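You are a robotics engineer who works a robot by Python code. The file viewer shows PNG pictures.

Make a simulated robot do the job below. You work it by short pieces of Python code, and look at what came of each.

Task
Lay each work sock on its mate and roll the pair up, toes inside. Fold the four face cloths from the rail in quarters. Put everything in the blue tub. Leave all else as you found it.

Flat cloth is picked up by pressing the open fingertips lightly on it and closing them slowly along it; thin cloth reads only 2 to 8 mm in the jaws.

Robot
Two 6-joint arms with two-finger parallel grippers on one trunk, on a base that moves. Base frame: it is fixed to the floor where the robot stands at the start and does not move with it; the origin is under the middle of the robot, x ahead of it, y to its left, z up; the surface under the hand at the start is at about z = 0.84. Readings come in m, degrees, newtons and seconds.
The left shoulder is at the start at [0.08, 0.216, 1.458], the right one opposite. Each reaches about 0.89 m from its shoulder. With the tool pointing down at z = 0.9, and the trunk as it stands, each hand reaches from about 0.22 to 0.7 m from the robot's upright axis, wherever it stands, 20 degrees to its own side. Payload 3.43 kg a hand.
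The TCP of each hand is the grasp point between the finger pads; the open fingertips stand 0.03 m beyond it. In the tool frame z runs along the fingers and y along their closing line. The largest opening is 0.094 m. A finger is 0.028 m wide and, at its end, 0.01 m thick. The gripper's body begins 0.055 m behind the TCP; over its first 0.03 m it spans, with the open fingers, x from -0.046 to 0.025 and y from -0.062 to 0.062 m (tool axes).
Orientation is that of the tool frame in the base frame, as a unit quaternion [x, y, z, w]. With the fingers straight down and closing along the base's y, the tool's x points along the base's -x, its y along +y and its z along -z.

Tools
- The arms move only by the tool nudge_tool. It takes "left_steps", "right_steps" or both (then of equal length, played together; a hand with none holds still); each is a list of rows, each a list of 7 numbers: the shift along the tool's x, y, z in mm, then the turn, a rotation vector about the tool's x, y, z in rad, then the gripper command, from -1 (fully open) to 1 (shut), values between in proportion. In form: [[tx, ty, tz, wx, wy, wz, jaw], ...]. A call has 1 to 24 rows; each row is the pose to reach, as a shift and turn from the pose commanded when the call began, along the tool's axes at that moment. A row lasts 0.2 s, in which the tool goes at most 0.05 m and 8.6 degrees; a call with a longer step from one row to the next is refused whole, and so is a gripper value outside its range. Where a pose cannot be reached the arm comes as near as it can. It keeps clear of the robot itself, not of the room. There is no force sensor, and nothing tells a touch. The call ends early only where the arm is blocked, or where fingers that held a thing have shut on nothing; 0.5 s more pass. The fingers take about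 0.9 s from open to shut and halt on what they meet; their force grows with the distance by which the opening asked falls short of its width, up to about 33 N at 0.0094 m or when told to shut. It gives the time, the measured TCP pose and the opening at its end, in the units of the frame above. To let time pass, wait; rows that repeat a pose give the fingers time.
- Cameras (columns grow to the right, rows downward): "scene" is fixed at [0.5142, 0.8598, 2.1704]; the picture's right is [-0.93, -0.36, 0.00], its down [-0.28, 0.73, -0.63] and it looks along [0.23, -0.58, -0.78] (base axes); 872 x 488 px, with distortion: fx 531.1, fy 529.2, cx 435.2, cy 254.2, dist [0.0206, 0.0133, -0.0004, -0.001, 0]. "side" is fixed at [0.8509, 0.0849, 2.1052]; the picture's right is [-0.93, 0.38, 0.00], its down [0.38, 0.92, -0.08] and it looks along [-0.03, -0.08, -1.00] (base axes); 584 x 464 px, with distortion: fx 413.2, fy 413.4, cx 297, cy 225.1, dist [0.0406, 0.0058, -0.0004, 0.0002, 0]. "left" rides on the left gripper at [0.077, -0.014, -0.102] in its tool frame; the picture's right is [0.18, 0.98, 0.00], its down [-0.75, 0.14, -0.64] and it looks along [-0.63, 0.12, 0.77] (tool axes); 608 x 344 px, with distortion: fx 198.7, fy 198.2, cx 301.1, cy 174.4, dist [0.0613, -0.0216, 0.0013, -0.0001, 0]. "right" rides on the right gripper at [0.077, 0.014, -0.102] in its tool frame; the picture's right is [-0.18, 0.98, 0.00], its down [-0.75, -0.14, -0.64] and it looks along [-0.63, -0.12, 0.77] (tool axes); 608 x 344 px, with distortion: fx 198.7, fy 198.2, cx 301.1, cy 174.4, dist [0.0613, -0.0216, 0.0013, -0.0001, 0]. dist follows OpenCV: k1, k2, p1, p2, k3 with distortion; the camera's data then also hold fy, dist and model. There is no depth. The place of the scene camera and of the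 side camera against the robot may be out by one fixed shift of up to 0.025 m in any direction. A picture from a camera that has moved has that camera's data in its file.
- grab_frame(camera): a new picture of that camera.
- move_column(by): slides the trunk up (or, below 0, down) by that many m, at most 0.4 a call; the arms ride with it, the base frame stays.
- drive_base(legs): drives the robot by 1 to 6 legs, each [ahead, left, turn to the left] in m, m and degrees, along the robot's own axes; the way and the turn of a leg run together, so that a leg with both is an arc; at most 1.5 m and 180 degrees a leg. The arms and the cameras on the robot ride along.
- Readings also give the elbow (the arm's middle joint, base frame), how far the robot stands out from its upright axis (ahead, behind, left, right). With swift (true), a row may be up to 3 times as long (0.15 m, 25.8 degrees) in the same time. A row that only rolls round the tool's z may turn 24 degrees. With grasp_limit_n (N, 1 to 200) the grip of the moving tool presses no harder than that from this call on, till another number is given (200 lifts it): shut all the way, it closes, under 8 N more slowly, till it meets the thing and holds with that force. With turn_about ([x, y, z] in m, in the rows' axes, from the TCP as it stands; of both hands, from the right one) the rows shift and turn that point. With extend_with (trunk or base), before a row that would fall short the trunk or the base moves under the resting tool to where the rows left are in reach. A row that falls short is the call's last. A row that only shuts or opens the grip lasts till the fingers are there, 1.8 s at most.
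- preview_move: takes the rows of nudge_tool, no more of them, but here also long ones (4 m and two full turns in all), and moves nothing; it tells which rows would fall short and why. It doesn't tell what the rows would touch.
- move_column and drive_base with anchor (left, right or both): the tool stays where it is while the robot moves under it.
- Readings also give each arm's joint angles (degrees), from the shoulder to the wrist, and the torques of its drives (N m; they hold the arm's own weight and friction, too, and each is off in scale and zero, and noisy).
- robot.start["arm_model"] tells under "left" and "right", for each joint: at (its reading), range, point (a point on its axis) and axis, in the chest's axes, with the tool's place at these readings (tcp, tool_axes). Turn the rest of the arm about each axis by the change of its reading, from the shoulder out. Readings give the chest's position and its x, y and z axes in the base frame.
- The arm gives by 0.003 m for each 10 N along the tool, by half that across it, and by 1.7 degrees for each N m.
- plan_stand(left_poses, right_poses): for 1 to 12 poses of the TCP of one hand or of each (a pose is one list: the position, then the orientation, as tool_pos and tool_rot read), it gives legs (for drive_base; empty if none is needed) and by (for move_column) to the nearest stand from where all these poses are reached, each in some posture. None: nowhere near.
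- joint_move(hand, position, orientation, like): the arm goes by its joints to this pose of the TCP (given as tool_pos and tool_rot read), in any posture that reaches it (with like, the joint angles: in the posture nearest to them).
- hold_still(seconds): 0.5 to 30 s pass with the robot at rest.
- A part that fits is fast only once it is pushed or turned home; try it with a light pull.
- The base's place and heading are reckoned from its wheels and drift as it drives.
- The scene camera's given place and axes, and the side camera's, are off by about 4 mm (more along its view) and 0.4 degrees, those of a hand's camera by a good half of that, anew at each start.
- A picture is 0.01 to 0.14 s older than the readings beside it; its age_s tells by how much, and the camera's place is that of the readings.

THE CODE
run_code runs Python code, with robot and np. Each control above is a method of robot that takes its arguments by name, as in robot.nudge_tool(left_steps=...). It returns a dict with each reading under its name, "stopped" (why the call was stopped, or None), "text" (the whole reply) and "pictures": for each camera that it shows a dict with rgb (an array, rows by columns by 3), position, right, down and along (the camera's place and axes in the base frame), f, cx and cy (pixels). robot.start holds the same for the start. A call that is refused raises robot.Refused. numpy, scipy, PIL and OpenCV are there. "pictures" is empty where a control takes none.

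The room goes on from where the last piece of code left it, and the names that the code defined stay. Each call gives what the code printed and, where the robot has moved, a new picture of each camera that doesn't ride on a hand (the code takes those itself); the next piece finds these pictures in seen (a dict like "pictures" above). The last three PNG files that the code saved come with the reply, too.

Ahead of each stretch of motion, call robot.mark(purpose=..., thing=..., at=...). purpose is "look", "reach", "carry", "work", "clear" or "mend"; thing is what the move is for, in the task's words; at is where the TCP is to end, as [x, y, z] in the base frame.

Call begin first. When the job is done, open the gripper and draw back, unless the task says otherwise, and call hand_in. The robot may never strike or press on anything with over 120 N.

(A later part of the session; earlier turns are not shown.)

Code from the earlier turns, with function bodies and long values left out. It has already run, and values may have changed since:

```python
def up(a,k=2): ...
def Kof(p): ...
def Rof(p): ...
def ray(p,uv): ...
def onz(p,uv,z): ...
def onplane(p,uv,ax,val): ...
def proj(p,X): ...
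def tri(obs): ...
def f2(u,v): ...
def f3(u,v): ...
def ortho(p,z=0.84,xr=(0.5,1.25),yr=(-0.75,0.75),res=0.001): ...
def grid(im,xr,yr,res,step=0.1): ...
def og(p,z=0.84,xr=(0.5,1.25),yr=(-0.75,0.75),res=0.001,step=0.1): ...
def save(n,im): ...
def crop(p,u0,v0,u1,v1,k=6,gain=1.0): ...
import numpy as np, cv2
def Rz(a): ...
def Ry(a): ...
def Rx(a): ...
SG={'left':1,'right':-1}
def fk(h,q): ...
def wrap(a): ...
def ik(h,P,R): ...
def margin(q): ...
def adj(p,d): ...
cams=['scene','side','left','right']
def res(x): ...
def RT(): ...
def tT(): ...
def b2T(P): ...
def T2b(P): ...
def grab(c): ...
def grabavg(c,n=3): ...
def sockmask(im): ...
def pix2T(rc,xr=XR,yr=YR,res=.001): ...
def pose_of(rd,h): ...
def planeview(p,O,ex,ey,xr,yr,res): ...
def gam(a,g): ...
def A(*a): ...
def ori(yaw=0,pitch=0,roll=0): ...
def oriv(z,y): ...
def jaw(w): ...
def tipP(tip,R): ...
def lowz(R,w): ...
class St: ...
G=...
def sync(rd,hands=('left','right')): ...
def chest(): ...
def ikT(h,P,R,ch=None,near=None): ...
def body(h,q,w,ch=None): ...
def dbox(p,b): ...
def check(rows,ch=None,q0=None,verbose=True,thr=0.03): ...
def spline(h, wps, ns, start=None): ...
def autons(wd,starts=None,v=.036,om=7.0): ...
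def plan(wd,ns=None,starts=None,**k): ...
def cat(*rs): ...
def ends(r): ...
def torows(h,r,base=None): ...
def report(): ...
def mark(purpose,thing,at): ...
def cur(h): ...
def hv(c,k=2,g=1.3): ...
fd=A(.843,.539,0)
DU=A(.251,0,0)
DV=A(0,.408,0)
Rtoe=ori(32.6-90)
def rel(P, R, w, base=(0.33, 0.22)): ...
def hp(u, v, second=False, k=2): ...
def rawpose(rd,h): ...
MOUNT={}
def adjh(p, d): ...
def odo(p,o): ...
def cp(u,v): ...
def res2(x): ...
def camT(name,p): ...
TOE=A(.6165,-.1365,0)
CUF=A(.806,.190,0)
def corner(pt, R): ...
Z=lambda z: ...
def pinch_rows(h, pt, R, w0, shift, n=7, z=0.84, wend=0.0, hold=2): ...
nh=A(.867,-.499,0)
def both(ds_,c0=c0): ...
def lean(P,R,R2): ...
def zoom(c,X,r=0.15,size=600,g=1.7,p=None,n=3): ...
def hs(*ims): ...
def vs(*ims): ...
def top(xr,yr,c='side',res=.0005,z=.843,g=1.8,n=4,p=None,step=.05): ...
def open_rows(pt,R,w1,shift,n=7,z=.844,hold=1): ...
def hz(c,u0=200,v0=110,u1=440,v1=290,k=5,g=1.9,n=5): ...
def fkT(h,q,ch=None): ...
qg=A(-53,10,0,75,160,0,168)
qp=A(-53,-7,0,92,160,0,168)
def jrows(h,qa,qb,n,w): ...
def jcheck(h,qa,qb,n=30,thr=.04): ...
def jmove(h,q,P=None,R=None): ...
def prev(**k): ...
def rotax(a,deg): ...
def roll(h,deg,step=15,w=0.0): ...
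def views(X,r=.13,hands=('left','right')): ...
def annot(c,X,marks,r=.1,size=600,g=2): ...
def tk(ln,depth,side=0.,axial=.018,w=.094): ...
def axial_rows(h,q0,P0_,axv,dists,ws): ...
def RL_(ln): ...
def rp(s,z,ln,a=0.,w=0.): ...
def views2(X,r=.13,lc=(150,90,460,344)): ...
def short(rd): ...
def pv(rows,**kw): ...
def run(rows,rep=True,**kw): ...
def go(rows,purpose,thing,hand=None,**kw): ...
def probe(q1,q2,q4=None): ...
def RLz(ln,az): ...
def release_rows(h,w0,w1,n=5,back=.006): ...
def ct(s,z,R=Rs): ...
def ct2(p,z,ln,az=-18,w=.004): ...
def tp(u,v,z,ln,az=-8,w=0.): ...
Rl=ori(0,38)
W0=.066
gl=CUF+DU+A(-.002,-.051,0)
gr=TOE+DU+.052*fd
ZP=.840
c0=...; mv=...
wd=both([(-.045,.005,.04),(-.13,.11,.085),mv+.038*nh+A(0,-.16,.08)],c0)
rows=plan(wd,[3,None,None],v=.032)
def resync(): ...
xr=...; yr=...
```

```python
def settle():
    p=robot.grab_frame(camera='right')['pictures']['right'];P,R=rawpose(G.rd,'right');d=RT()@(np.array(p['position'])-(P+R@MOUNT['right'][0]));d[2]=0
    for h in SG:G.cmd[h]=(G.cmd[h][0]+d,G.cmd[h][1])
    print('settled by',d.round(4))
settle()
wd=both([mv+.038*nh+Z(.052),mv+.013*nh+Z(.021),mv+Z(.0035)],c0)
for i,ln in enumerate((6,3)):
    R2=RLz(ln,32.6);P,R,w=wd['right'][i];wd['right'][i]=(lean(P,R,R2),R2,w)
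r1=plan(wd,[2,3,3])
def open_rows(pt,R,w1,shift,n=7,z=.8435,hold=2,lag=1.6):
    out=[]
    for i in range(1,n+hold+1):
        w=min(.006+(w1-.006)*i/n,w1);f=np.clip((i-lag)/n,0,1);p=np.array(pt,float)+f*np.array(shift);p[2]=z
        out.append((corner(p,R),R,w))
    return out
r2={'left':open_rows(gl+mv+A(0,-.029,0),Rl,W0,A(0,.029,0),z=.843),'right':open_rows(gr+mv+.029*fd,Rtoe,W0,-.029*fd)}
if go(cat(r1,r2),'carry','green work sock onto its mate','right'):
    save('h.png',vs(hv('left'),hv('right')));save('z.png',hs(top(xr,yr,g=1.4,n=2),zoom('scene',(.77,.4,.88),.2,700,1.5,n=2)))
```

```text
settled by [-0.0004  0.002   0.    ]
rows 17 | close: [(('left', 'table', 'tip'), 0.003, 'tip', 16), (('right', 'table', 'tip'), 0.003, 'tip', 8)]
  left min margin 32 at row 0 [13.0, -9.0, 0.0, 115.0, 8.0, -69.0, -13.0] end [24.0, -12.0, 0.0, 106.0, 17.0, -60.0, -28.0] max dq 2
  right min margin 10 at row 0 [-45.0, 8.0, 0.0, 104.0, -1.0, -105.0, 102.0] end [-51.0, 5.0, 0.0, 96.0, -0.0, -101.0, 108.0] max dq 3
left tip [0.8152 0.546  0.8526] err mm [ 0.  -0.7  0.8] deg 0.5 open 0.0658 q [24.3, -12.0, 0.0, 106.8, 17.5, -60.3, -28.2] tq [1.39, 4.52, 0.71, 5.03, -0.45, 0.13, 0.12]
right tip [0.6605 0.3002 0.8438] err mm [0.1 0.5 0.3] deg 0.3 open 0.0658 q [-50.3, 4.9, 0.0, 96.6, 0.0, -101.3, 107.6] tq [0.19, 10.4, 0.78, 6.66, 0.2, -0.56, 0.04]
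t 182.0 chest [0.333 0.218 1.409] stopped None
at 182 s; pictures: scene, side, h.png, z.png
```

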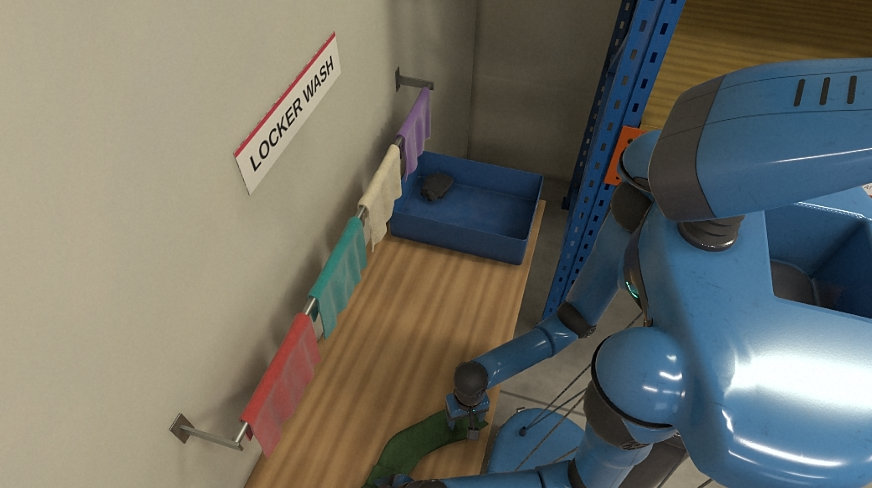

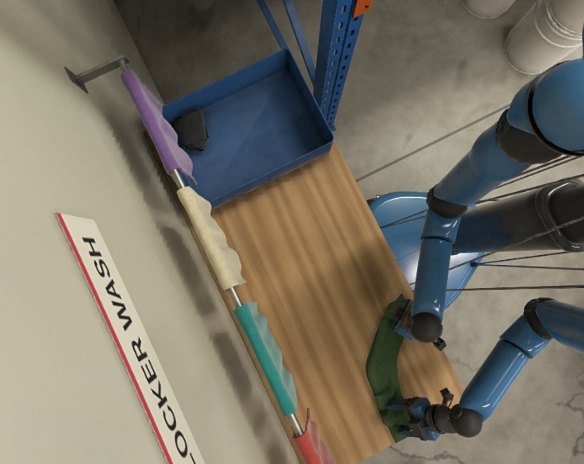

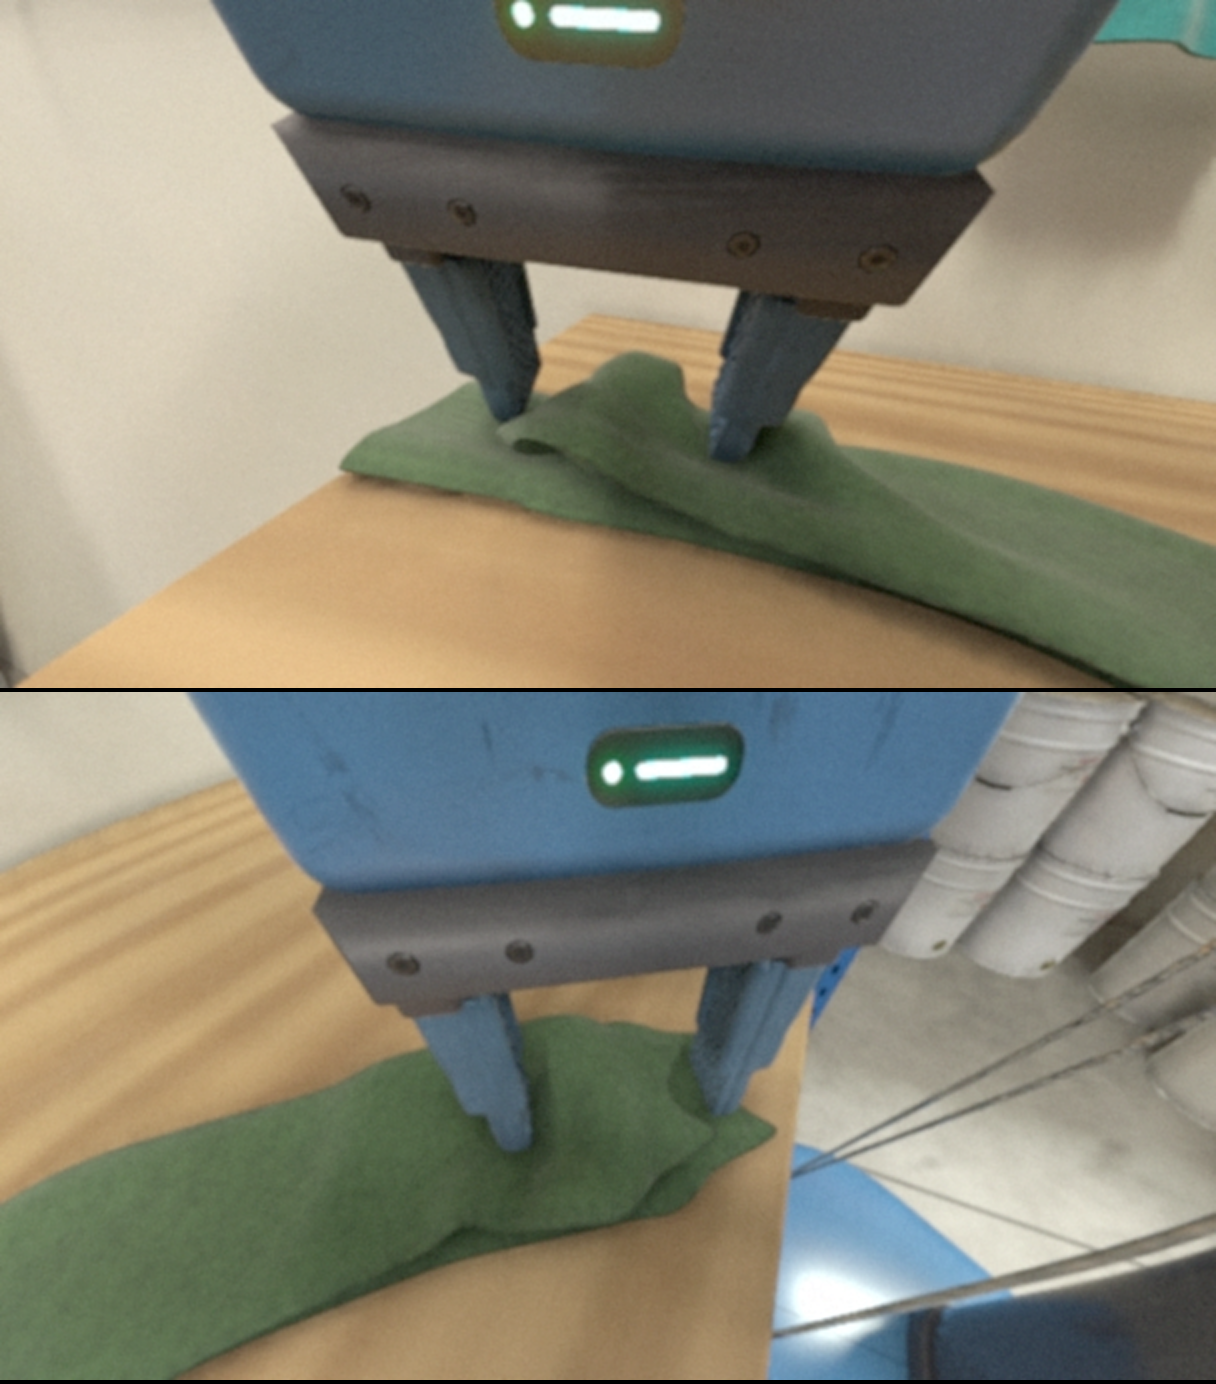

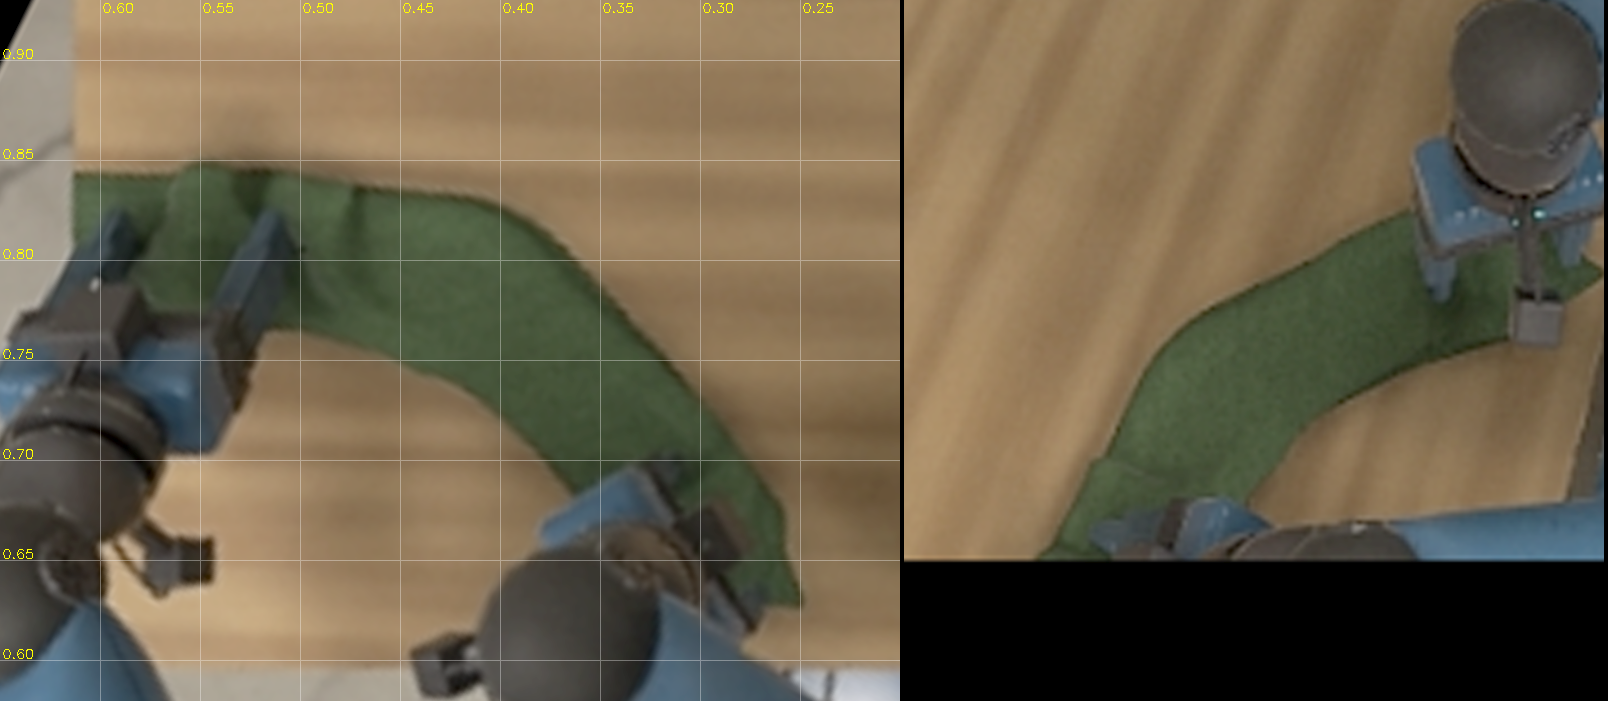

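```python
gp=TOE+DV+.074*fd+A(0,.001,0);W1=.054
Pl,_,_=cur('left');Pr=cur('right')[0]
r1=plan({'right':[(Pr+Z(.012),Rtoe,W0),(corner(gp+Z(.858),Rtoe),Rtoe,W1)],
         'left':[(Pl+Z(.012),Rl,W0),(Pl+A(-.005,.0,.04),Rl,W0)]},[2,2])
if go(r1,'reach','toes of the green pair','right'):
    save('h.png',hs(hz('right',200,150,420,290,4,1.6,2),top((.58,.74),(.22,.38),'right',.0003,.845,1.6,n=2,step=.02)))
```

```text
rows 4 | close: [(('left', 'table', 'tip'), 0.007, 'tip', 0), (('right', 'table', 'tip'), 0.011, 'tip', 0)]
  right min margin 11 at row 2 [-50.0, 6.0, 0.0, 97.0, -0.0, -104.0, 107.0] end [-49.0, 9.0, 0.0, 94.0, -0.0, -103.0, 107.0] max dq 3
  left min margin 33 at row 3 [24.0, -12.0, 0.0, 114.0, 16.0, -67.0, -26.0] end [24.0, -12.0, 0.0, 114.0, 16.0, -67.0, -26.0] max dq 3
left tip [0.8106 0.5474 0.891 ] err mm [ 0.5  0.6 -0.7] deg 0.4 open 0.0658 q [24.7, -12.4, 0.0, 114.2, 16.6, -67.3, -26.3] tq [0.59, 6.1, 1.11, 6.94, 0.24, 0.49, 0.16]
right tip [0.6791 0.3132 0.8582] err mm [0.3 0.9 0.2] deg 0.3 open 0.0537 q [-49.6, 8.8, 0.0, 94.4, -0.2, -103.3, 106.8] tq [-0.15, 13.65, 0.57, 8.18, 0.09, 0.06, 0.12]
t 183.5 chest [0.333 0.219 1.409] stopped None
at 184 s; pictures: scene, side, h.png
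```

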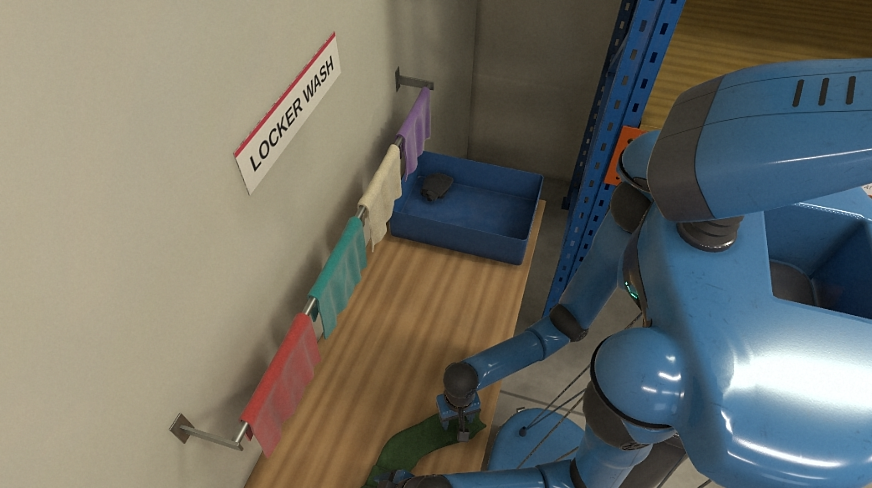

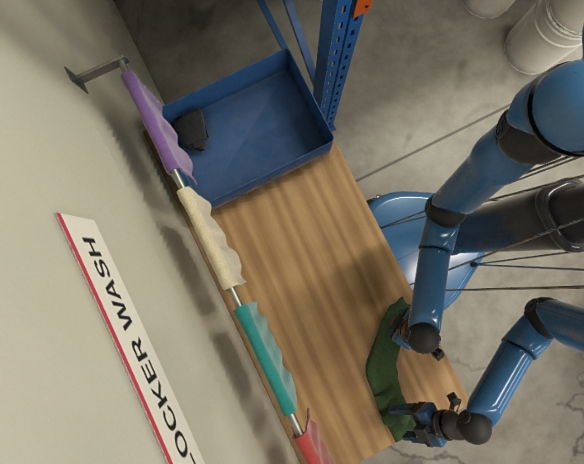

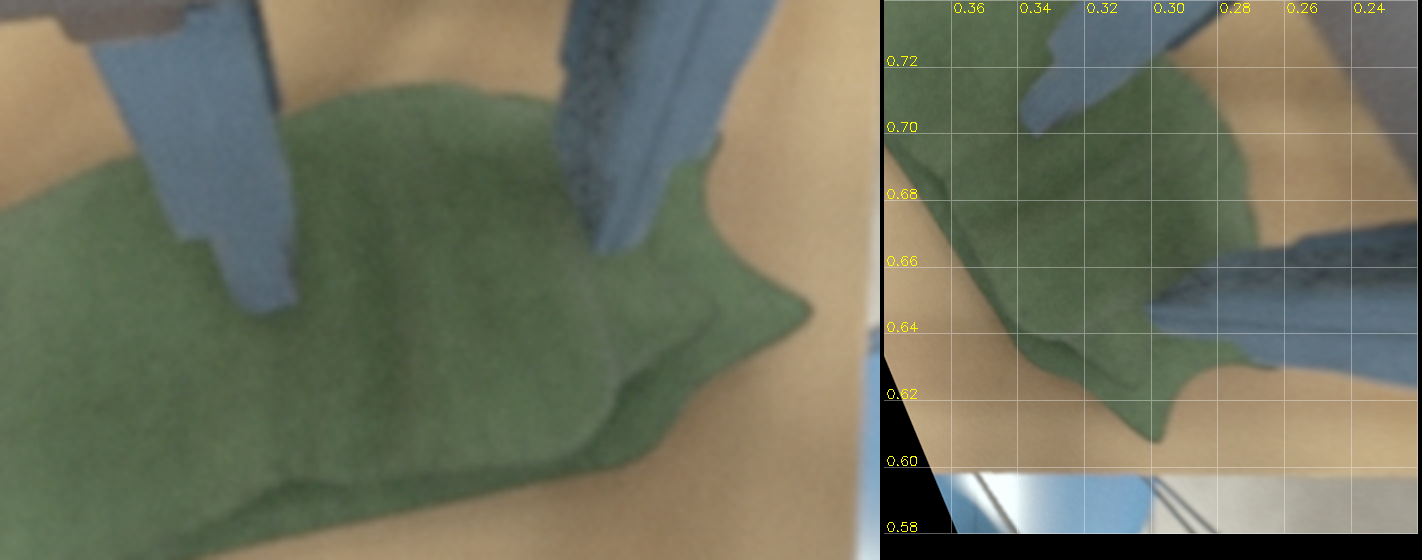

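```python
gp=gp+.003*fd
r1=plan({'right':[(corner(gp+Z(.842),Rtoe),Rtoe,W1)]},[2])
r2={'right':pinch_rows('right',gp,Rtoe,W1,.022*fd,n=7,z=.842)}
rows=cat(r1,r2);Pl=cur('left')[0]
rows['left']=spline('left',[(tipP((.76,.52,1.0),ori(-15,58)),ori(-15,58),.06)],[11])
if go(rows,'reach','toes of the green pair','right'):
    save('h.png',hz('right',200,150,420,290,5,1.6,2))
```

```text
rows 11 | close: [(('right', 'table', 'tip'), 0.002, 'tip', 9)]
  right min margin 13 at row 0 [-49.0, 9.0, 0.0, 93.0, -0.0, -102.0, 107.0] end [-48.0, 12.0, 0.0, 87.0, -0.0, -99.0, 106.0] max dq 2
  left min margin 16 at row 10 [42.0, -23.0, 0.0, 131.0, 48.0, -74.0, -56.0] end [42.0, -23.0, 0.0, 131.0, 48.0, -74.0, -56.0] max dq 3
PREVIEW left hand would fall short: row 5, 6, 7, 8, 9, 10, 11 (row 5: the arm would meet the robot's body; short by 0.005 m and 1.0 degrees; no clear posture reaches the last pose from here; it does with the base 0.0 m ahead and 0.1 to the left; it does with the tool turned by [-4.0, 11.0, -9.0] degrees about the base axes; with extend_with the robot looks for a place from which the rows are in reach)
at 184 s; pictures: scene, side
```

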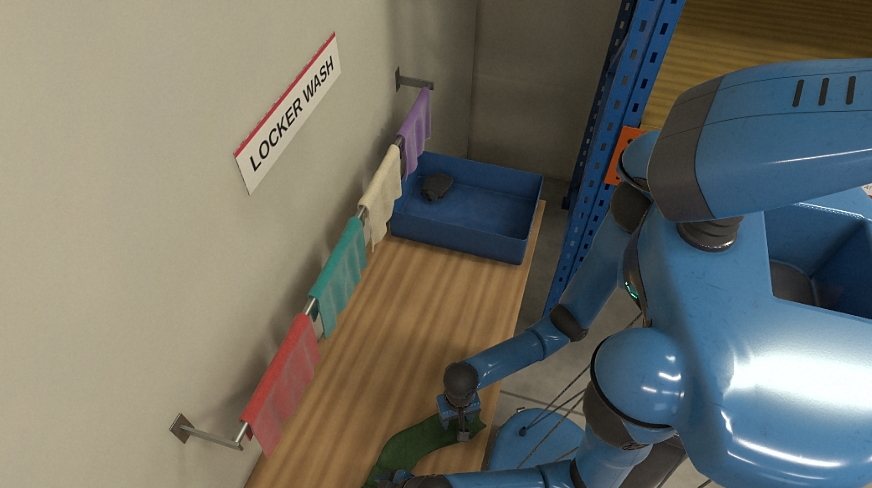

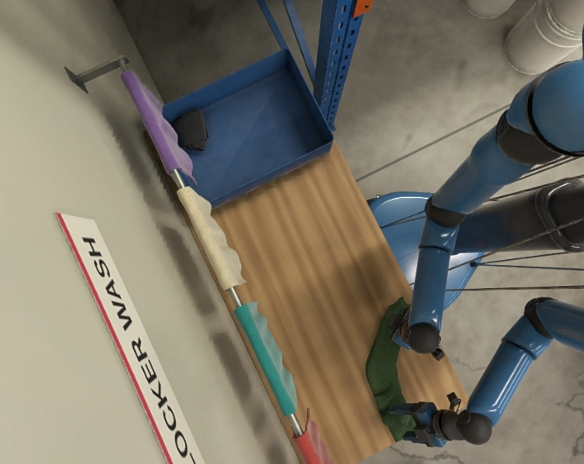

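```python
rows['left']=spline('left',[(tipP((.84,.53,.97),ori(0,48)),ori(0,48),.06)],[11])
if go(rows,'reach','toes of the green pair','right'):
    save('h.png',hz('right',200,150,420,290,5,1.6,2))
```

```text
rows 11 | close: [(('right', 'table', 'tip'), 0.002, 'tip', 9)]
  right min margin 13 at row 0 [-49.0, 9.0, 0.0, 93.0, -0.0, -102.0, 107.0] end [-48.0, 12.0, 0.0, 87.0, -0.0, -99.0, 106.0] max dq 2
  left min margin 24 at row 10 [21.0, -12.0, 0.0, 123.0, 17.0, -66.0, -21.0] end [21.0, -12.0, 0.0, 123.0, 17.0, -66.0, -21.0] max dq 1
left tip [0.8401 0.5312 0.9693] err mm [ 0.   1.2 -0.7] deg 0.1 open 0.0598 q [21.3, -12.1, 0.0, 123.1, 17.2, -66.0, -21.7] tq [0.07, 5.38, 0.43, 7.22, 0.18, 0.64, 0.2]
right tip [0.7    0.3264 0.844 ] err mm [0.1 0.5 2. ] deg 0.1 open 0.0073 q [-48.5, 12.5, 0.0, 86.9, 0.0, -99.6, 105.7] tq [-0.22, 13.37, 0.58, 5.88, 0.01, 0.45, 0.04]
t 186.2 chest [0.333 0.219 1.409] stopped None
at 186 s; pictures: scene, side, h.png
```

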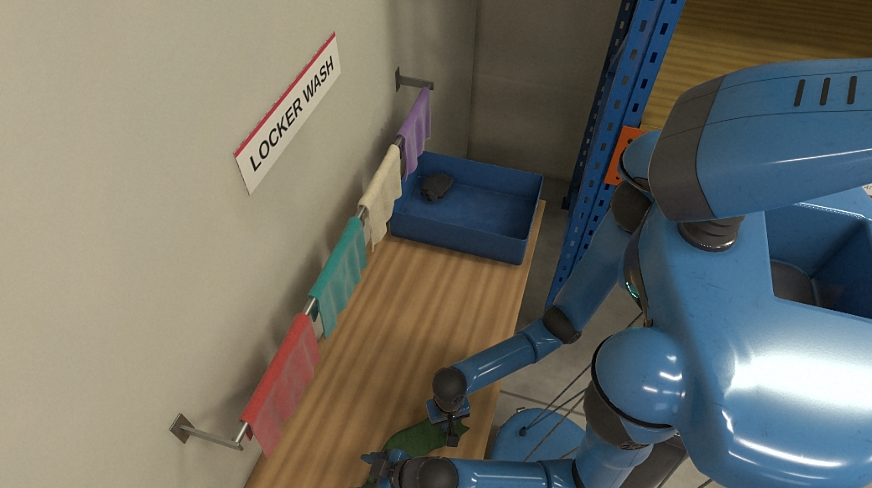

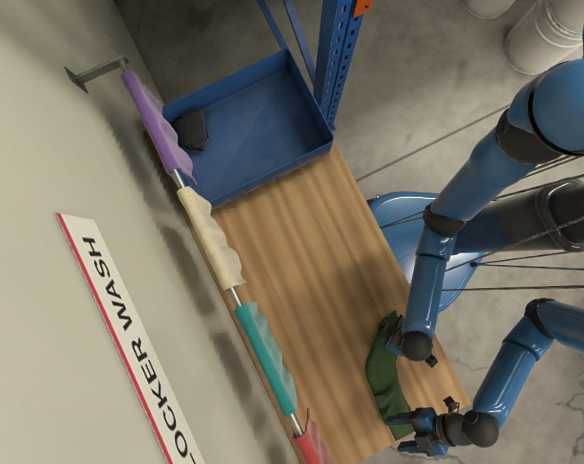

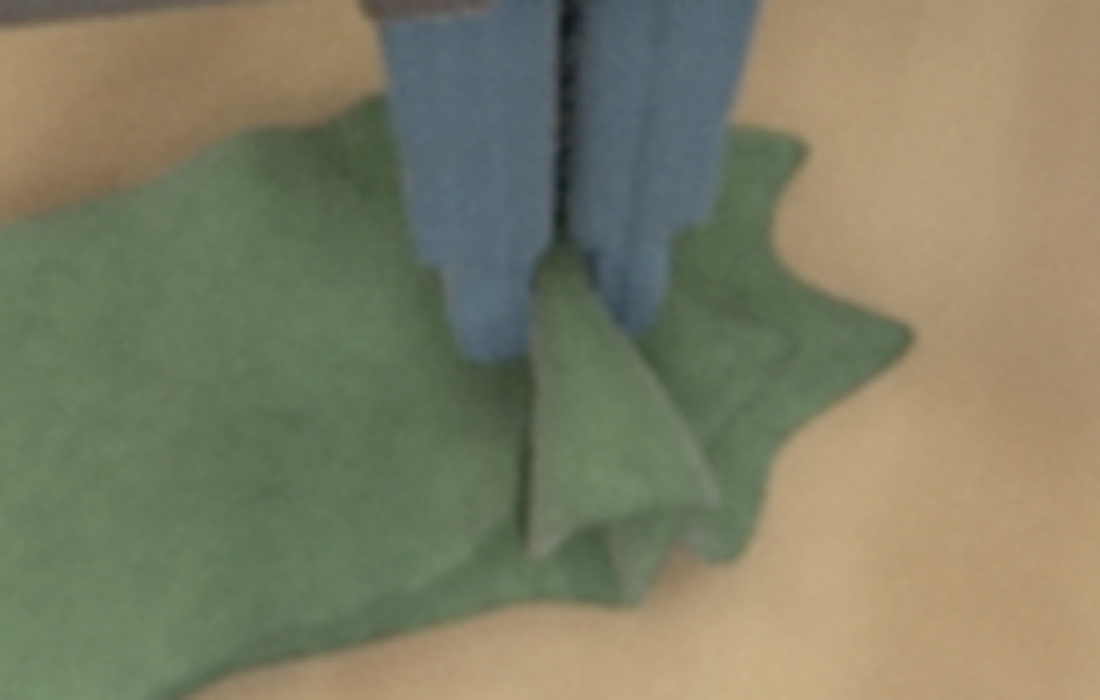

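```python
C,Rc=chest();dz=1.5-C[2];chH=(C+Z(dz),Rc)
Pg,Rg=fkT('left',qg,chH);ctr=Pg+.01*Rg[:,2];Rh=oriv(Rg[:,0],Rg[:,1]);tipH=ctr-.0185*Rg[:,0]
t1=tipH-Z(dz)
rows=plan({'right':[(tipP((.755,.30,.92),RLz(14,33)),RLz(14,33),0.),(tipP((.80,.13,.975),RLz(28,35)),RLz(28,35),0.),(tipP(t1,Rh),Rh,0.)]},v=.03,om=5)
if go(rows,'work','green pair: lift the toes to roll it'):
    rd=robot.move_column(by=float(dz));sync(rd)
    q0=np.array(G.rd['left_joint angles']);jcheck('left',q0,qp)
    print([fkT('left',q0+(qp-q0)*t)[0].round(2).tolist() for t in np.linspace(0,1,9)])
    save('z.png',hs(zoom('side',(.77,0,.98),.2,600,1.5,n=1),zoom('scene',(.77,0,.98),.2,600,1.5,n=1)))
```

```text
rows 18 | close: []
  right min margin 5 at row 17 [30.0, 0.0, 0.0, 123.0, 34.0, -110.0, 40.0] end [30.0, 0.0, 0.0, 123.0, 34.0, -110.0, 40.0] max dq 6
left tip [0.8403 0.5306 0.9691] err mm [ 0.3  0.6 -0.9] deg 0.1 open 0.0598 q [21.3, -12.1, 0.0, 123.1, 17.1, -66.0, -21.7] tq [0.38, 6.06, -0.12, 6.59, 0.14, 0.56, 0.19]
right tip [ 0.782  -0.0744  0.9921] err mm [0.1 0.4 0.4] deg 0.2 open 0.007 q [30.5, 0.3, 0.0, 123.0, 33.7, -110.4, 39.6] tq [-0.66, 9.95, 0.44, 7.82, 0.71, 0.42, 0.13]
t 190.3 chest [0.334 0.218 1.409] stopped None
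joint path {'arm': (np.float64(0.076), 'tip/tip', 29)}
[[0.82, 0.53, 1.08], [0.85, 0.42, 1.1], [0.86, 0.33, 1.12], [0.85, 0.25, 1.15], [0.83, 0.2, 1.17], [0.82, 0.15, 1.17], [0.8, 0.11, 1.15], [0.77, 0.07, 1.11], [0.72, 0.03, 1.05]]
at 192 s; pictures: scene, side, z.png
```

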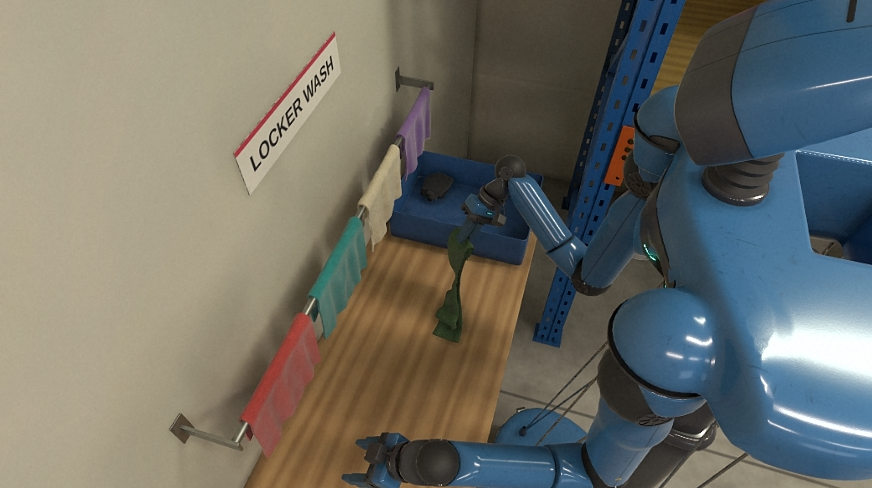

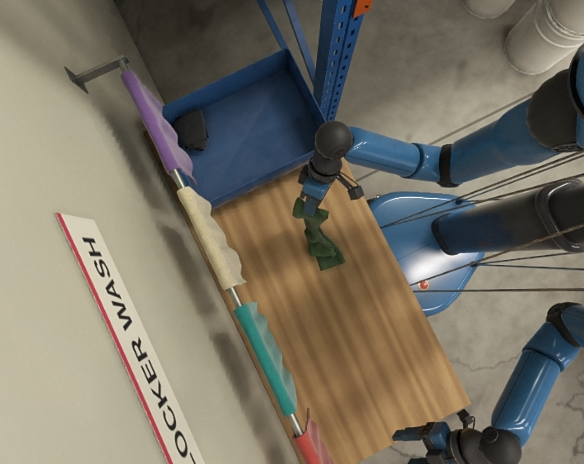

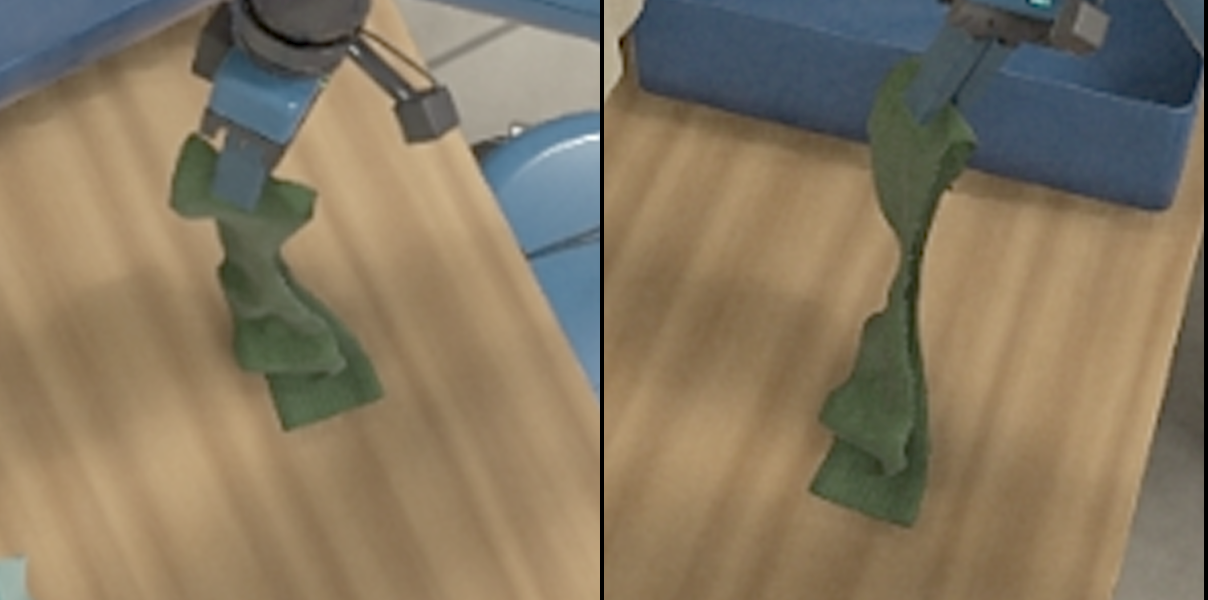

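```python
mark('reach','toes of the green pair',fkT('left',qg)[0])
jmove('left',qp)
save('z.png',hs(hz('left',240,130,380,300,4,1.6,2),zoom('scene',(.77,-.05,1.05),.13,680,1.5,n=2)))
```

```text
left tip [0.7374 0.0025 1.0507] err mm [0. 0. 0.] deg 0.0 open 0.0598 q [-52.9, -7.1, 0.0, 91.9, 160.3, -0.4, 167.6] tq [0.27, 8.59, 0.3, 7.33, -0.14, -1.28, 0.05]
right tip [ 0.7821 -0.0738  1.0831] err mm [-0.  -0.1  0.1] deg 0.2 open 0.007 q [30.3, 0.3, 0.0, 123.1, 33.5, -110.4, 39.7] tq [-0.21, 10.66, 1.07, 7.27, 0.87, 0.4, 0.11]
t 197.1 chest [0.333 0.219 1.5  ] stopped None
at 197 s; pictures: scene, side, z.png
```

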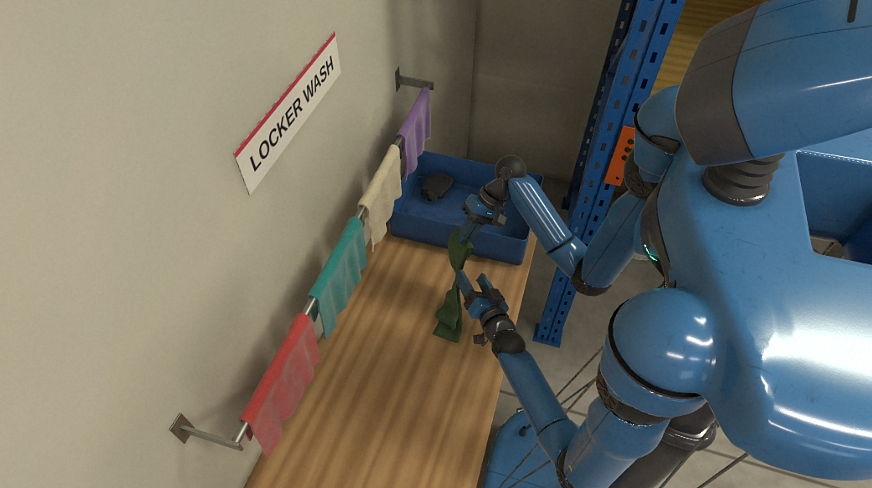

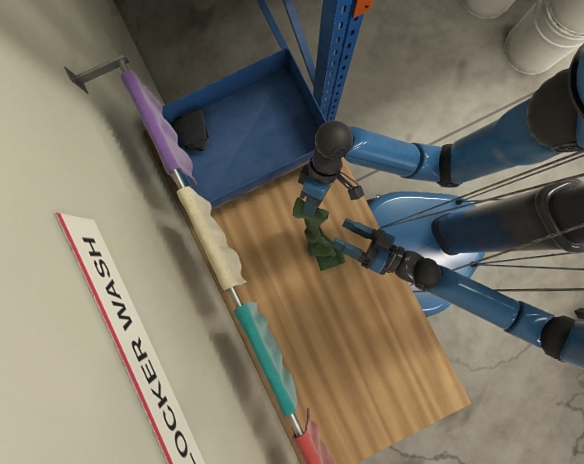

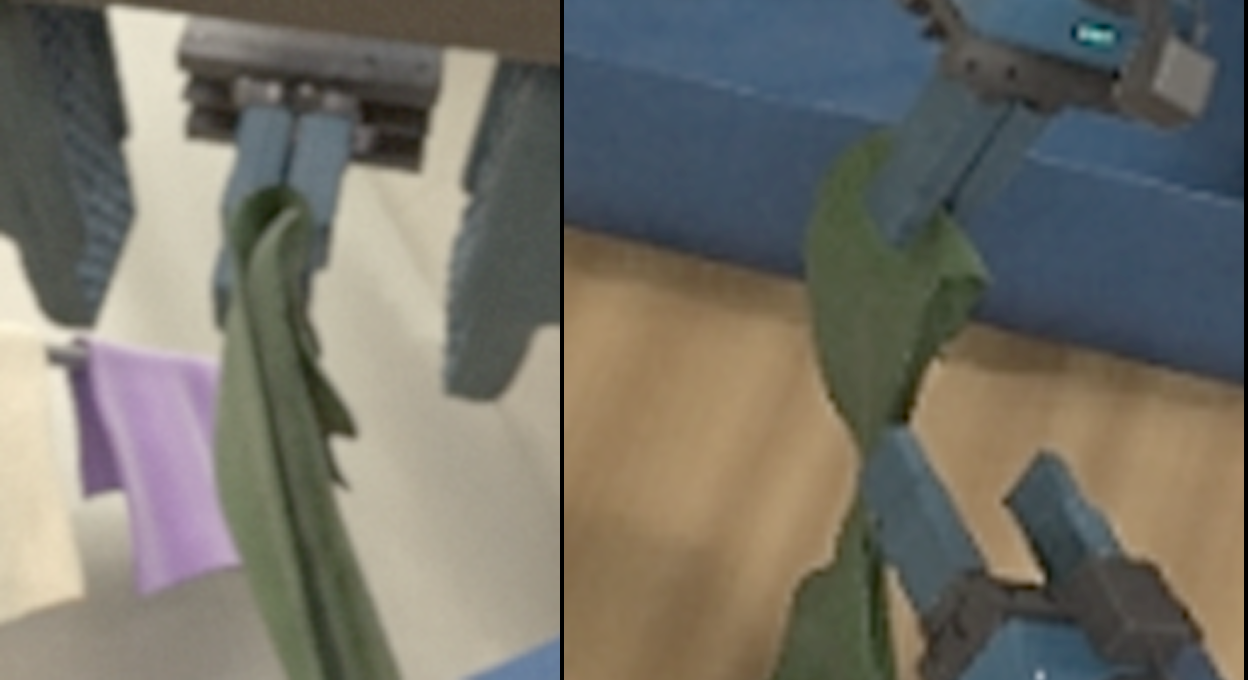

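```python
q0=np.array(G.rd['left_joint angles']);qg2=qg.copy();qg2[4:]=q0[4:];qg2[5]=0;qg2[1]-=.5;qg2[3]+=.5
ins=jrows('left',q0,qg2,5,.07);P,R,_=ins[-1]
mark('reach','toes of the green pair',P)
ok=run({'left':ins+[(P,R,w) for w in(.05,.033,.018,.006,0)]})
if ok and G.rd['left_opening']>.005:
    PL,RL,_=cur('left');ax=RL[:,2].copy();tipL=PL+.03*ax
    ey=np.cross(A(0,0,1),ax);ey/=np.linalg.norm(ey);ez=np.cross(ax,ey);Rv=oriv(-ez,ey)
    Pr,Rr0,_=cur('right')
    rows=plan({'right':[(Pr,Rr0,.03),(Pr-.03*Rr0[:,2]+.004*ax,rotax(ax,8)@Rr0,.06),tk(56,-.08,0,.024,.094)]},[2,2,None])
    if go(rows,'clear','toes of the green pair'):
        mark('work','roll up the green pair',PL);roll('left',380,16)
        views2(tipL-Z(.03),.12,lc=(140,60,480,344))
```

```text
left tip [ 0.8003 -0.0813  1.0636] err mm [ 0.7 -0.1  0.1] deg 0.4 open 0.0105 q [-53.1, 9.5, 0.0, 75.7, 161.1, 0.6, 166.7] tq [-0.06, 12.93, 0.32, 7.9, 0.01, -1.38, 0.19]
right tip [ 0.782 -0.074  1.083] err mm [-0.1 -0.3  0.1] deg 0.2 open 0.0072 q [30.3, 0.3, 0.0, 123.1, 33.4, -110.5, 39.7] tq [0.02, 11.18, 1.11, 7.49, 1.2, 0.56, 0.1]
t 201.2 chest [0.334 0.219 1.5  ] stopped None
rows 7 | close: [('arms', 0.009, 'tip/tip', 0)]
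  right min margin 5 at row 0 [30.0, 0.0, 0.0, 123.0, 33.0, -110.0, 40.0] end [53.0, -0.0, 0.0, 115.0, 60.0, -106.0, 25.0] max dq 6
left tip [ 0.8    -0.0821  1.0636] err mm [ 0.4 -0.9  0.1] deg 0.4 open 0.0105 q [-53.1, 9.5, 0.0, 75.7, 161.4, 0.6, 166.3] tq [0.82, 13.07, 0.96, 8.06, -0.03, -1.34, 0.18]
right tip [ 0.763  -0.1447  1.1064] err mm [-0.2 -1.4  0.2] deg 0.1 open 0.094 q [53.4, -0.3, 0.0, 115.3, 59.7, -106.5, 25.4] tq [-0.47, 9.52, 0.53, 7.94, 1.2, 0.41, 0.09]
t 203.8 chest [0.333 0.218 1.5  ] stopped None
left tip [ 0.8001 -0.0817  1.0632] err mm [ 0.5 -0.4 -0.4] deg 0.2 open 0.0103 q [-53.1, 9.6, 0.0, 75.4, -29.0, -0.2, -23.0] tq [1.21, 12.81, 0.56, 7.17, -0.25, 0.86, 0.04]
right tip [ 0.7631 -0.1436  1.1065] err mm [-0.  -0.2  0.4] deg 0.3 open 0.094 q [53.3, -0.3, 0.0, 115.4, 59.5, -106.5, 25.5] tq [0.06, 11.15, 1.01, 7.67, 1.23, 0.34, 0.06]
t 209.1 chest [0.334 0.219 1.5  ] stopped None
at 210 s; pictures: scene, side, z.png
```

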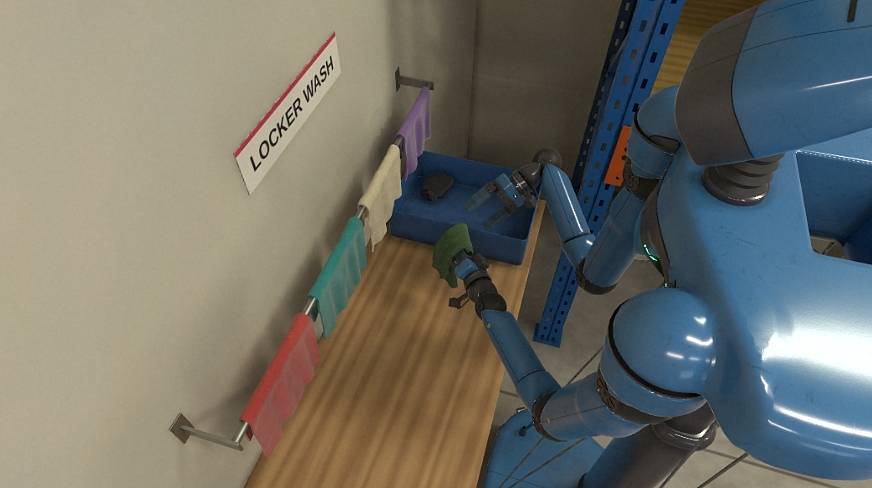

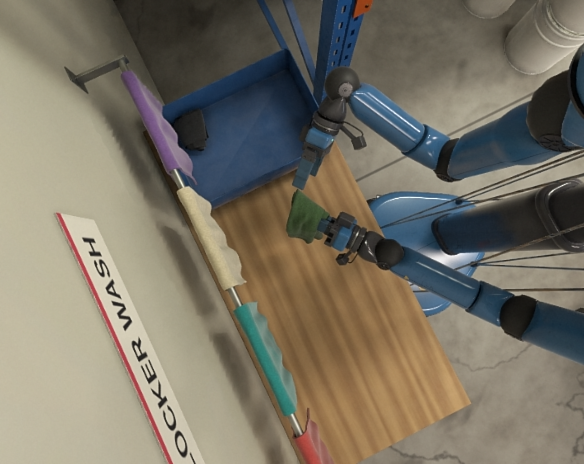

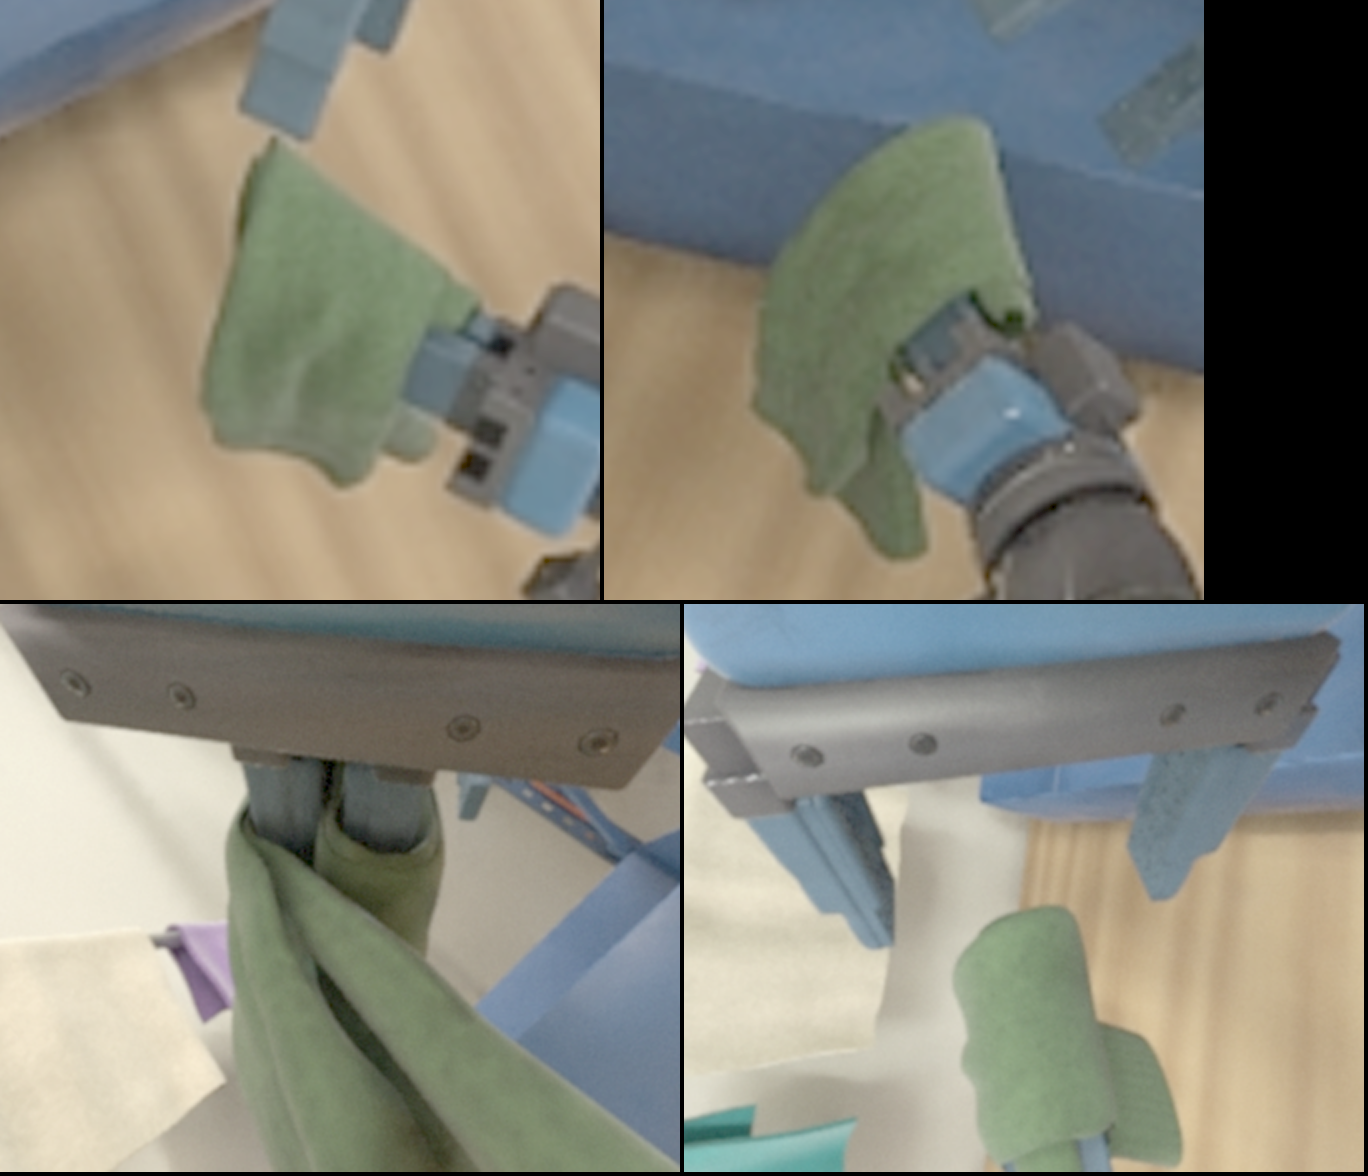

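```python
roll('left',60,15)
Sx={c:grabavg(c,2) for c in cams}
def pvw(c,off):
    im=gam(planeview(Sx[c],tipL+off*ey,ax,-ez,(-.12,.1),(-.08,.16),.0005),1.6).copy()
    for zz in np.arange(-.06,.16,.02):
        r=int((zz+.08)/.0005);cv2.line(im,(0,r),(12,r),(255,255,0));cv2.putText(im,'%d'%round(zz*1000),(14,r+4),0,.4,(255,255,0))
    im[::4,int(.12/.0005)]=(255,0,0);return im
mk=[tipL+t*ax for t in(-.06,-.03,0,.03)]
save('z.png',vs(hs(pvw('right',.03),annot('side',tipL,mk,.1,480,1.6),annot('scene',tipL,mk,.1,480,1.6)),up(gam(Sx['left']['rgb'][::-1,::-1].copy(),1.6),2)))
```

```text
left tip [ 0.8001 -0.0818  1.0634] err mm [ 0.5 -0.5 -0.2] deg 0.3 open 0.0103 q [-53.1, 9.6, 0.0, 75.4, -58.6, -0.2, -53.4] tq [0.67, 13.61, 0.63, 7.61, -0.1, 0.53, 0.07]
right tip [ 0.7631 -0.1436  1.1065] err mm [-0.  -0.2  0.4] deg 0.3 open 0.094 q [53.3, -0.3, 0.0, 115.4, 59.5, -106.5, 25.5] tq [-0.48, 10.29, 0.7, 7.08, 1.28, 0.33, 0.14]
t 211.2 chest [0.334 0.219 1.5  ] stopped None
at 212 s; pictures: scene, side, z.png
```

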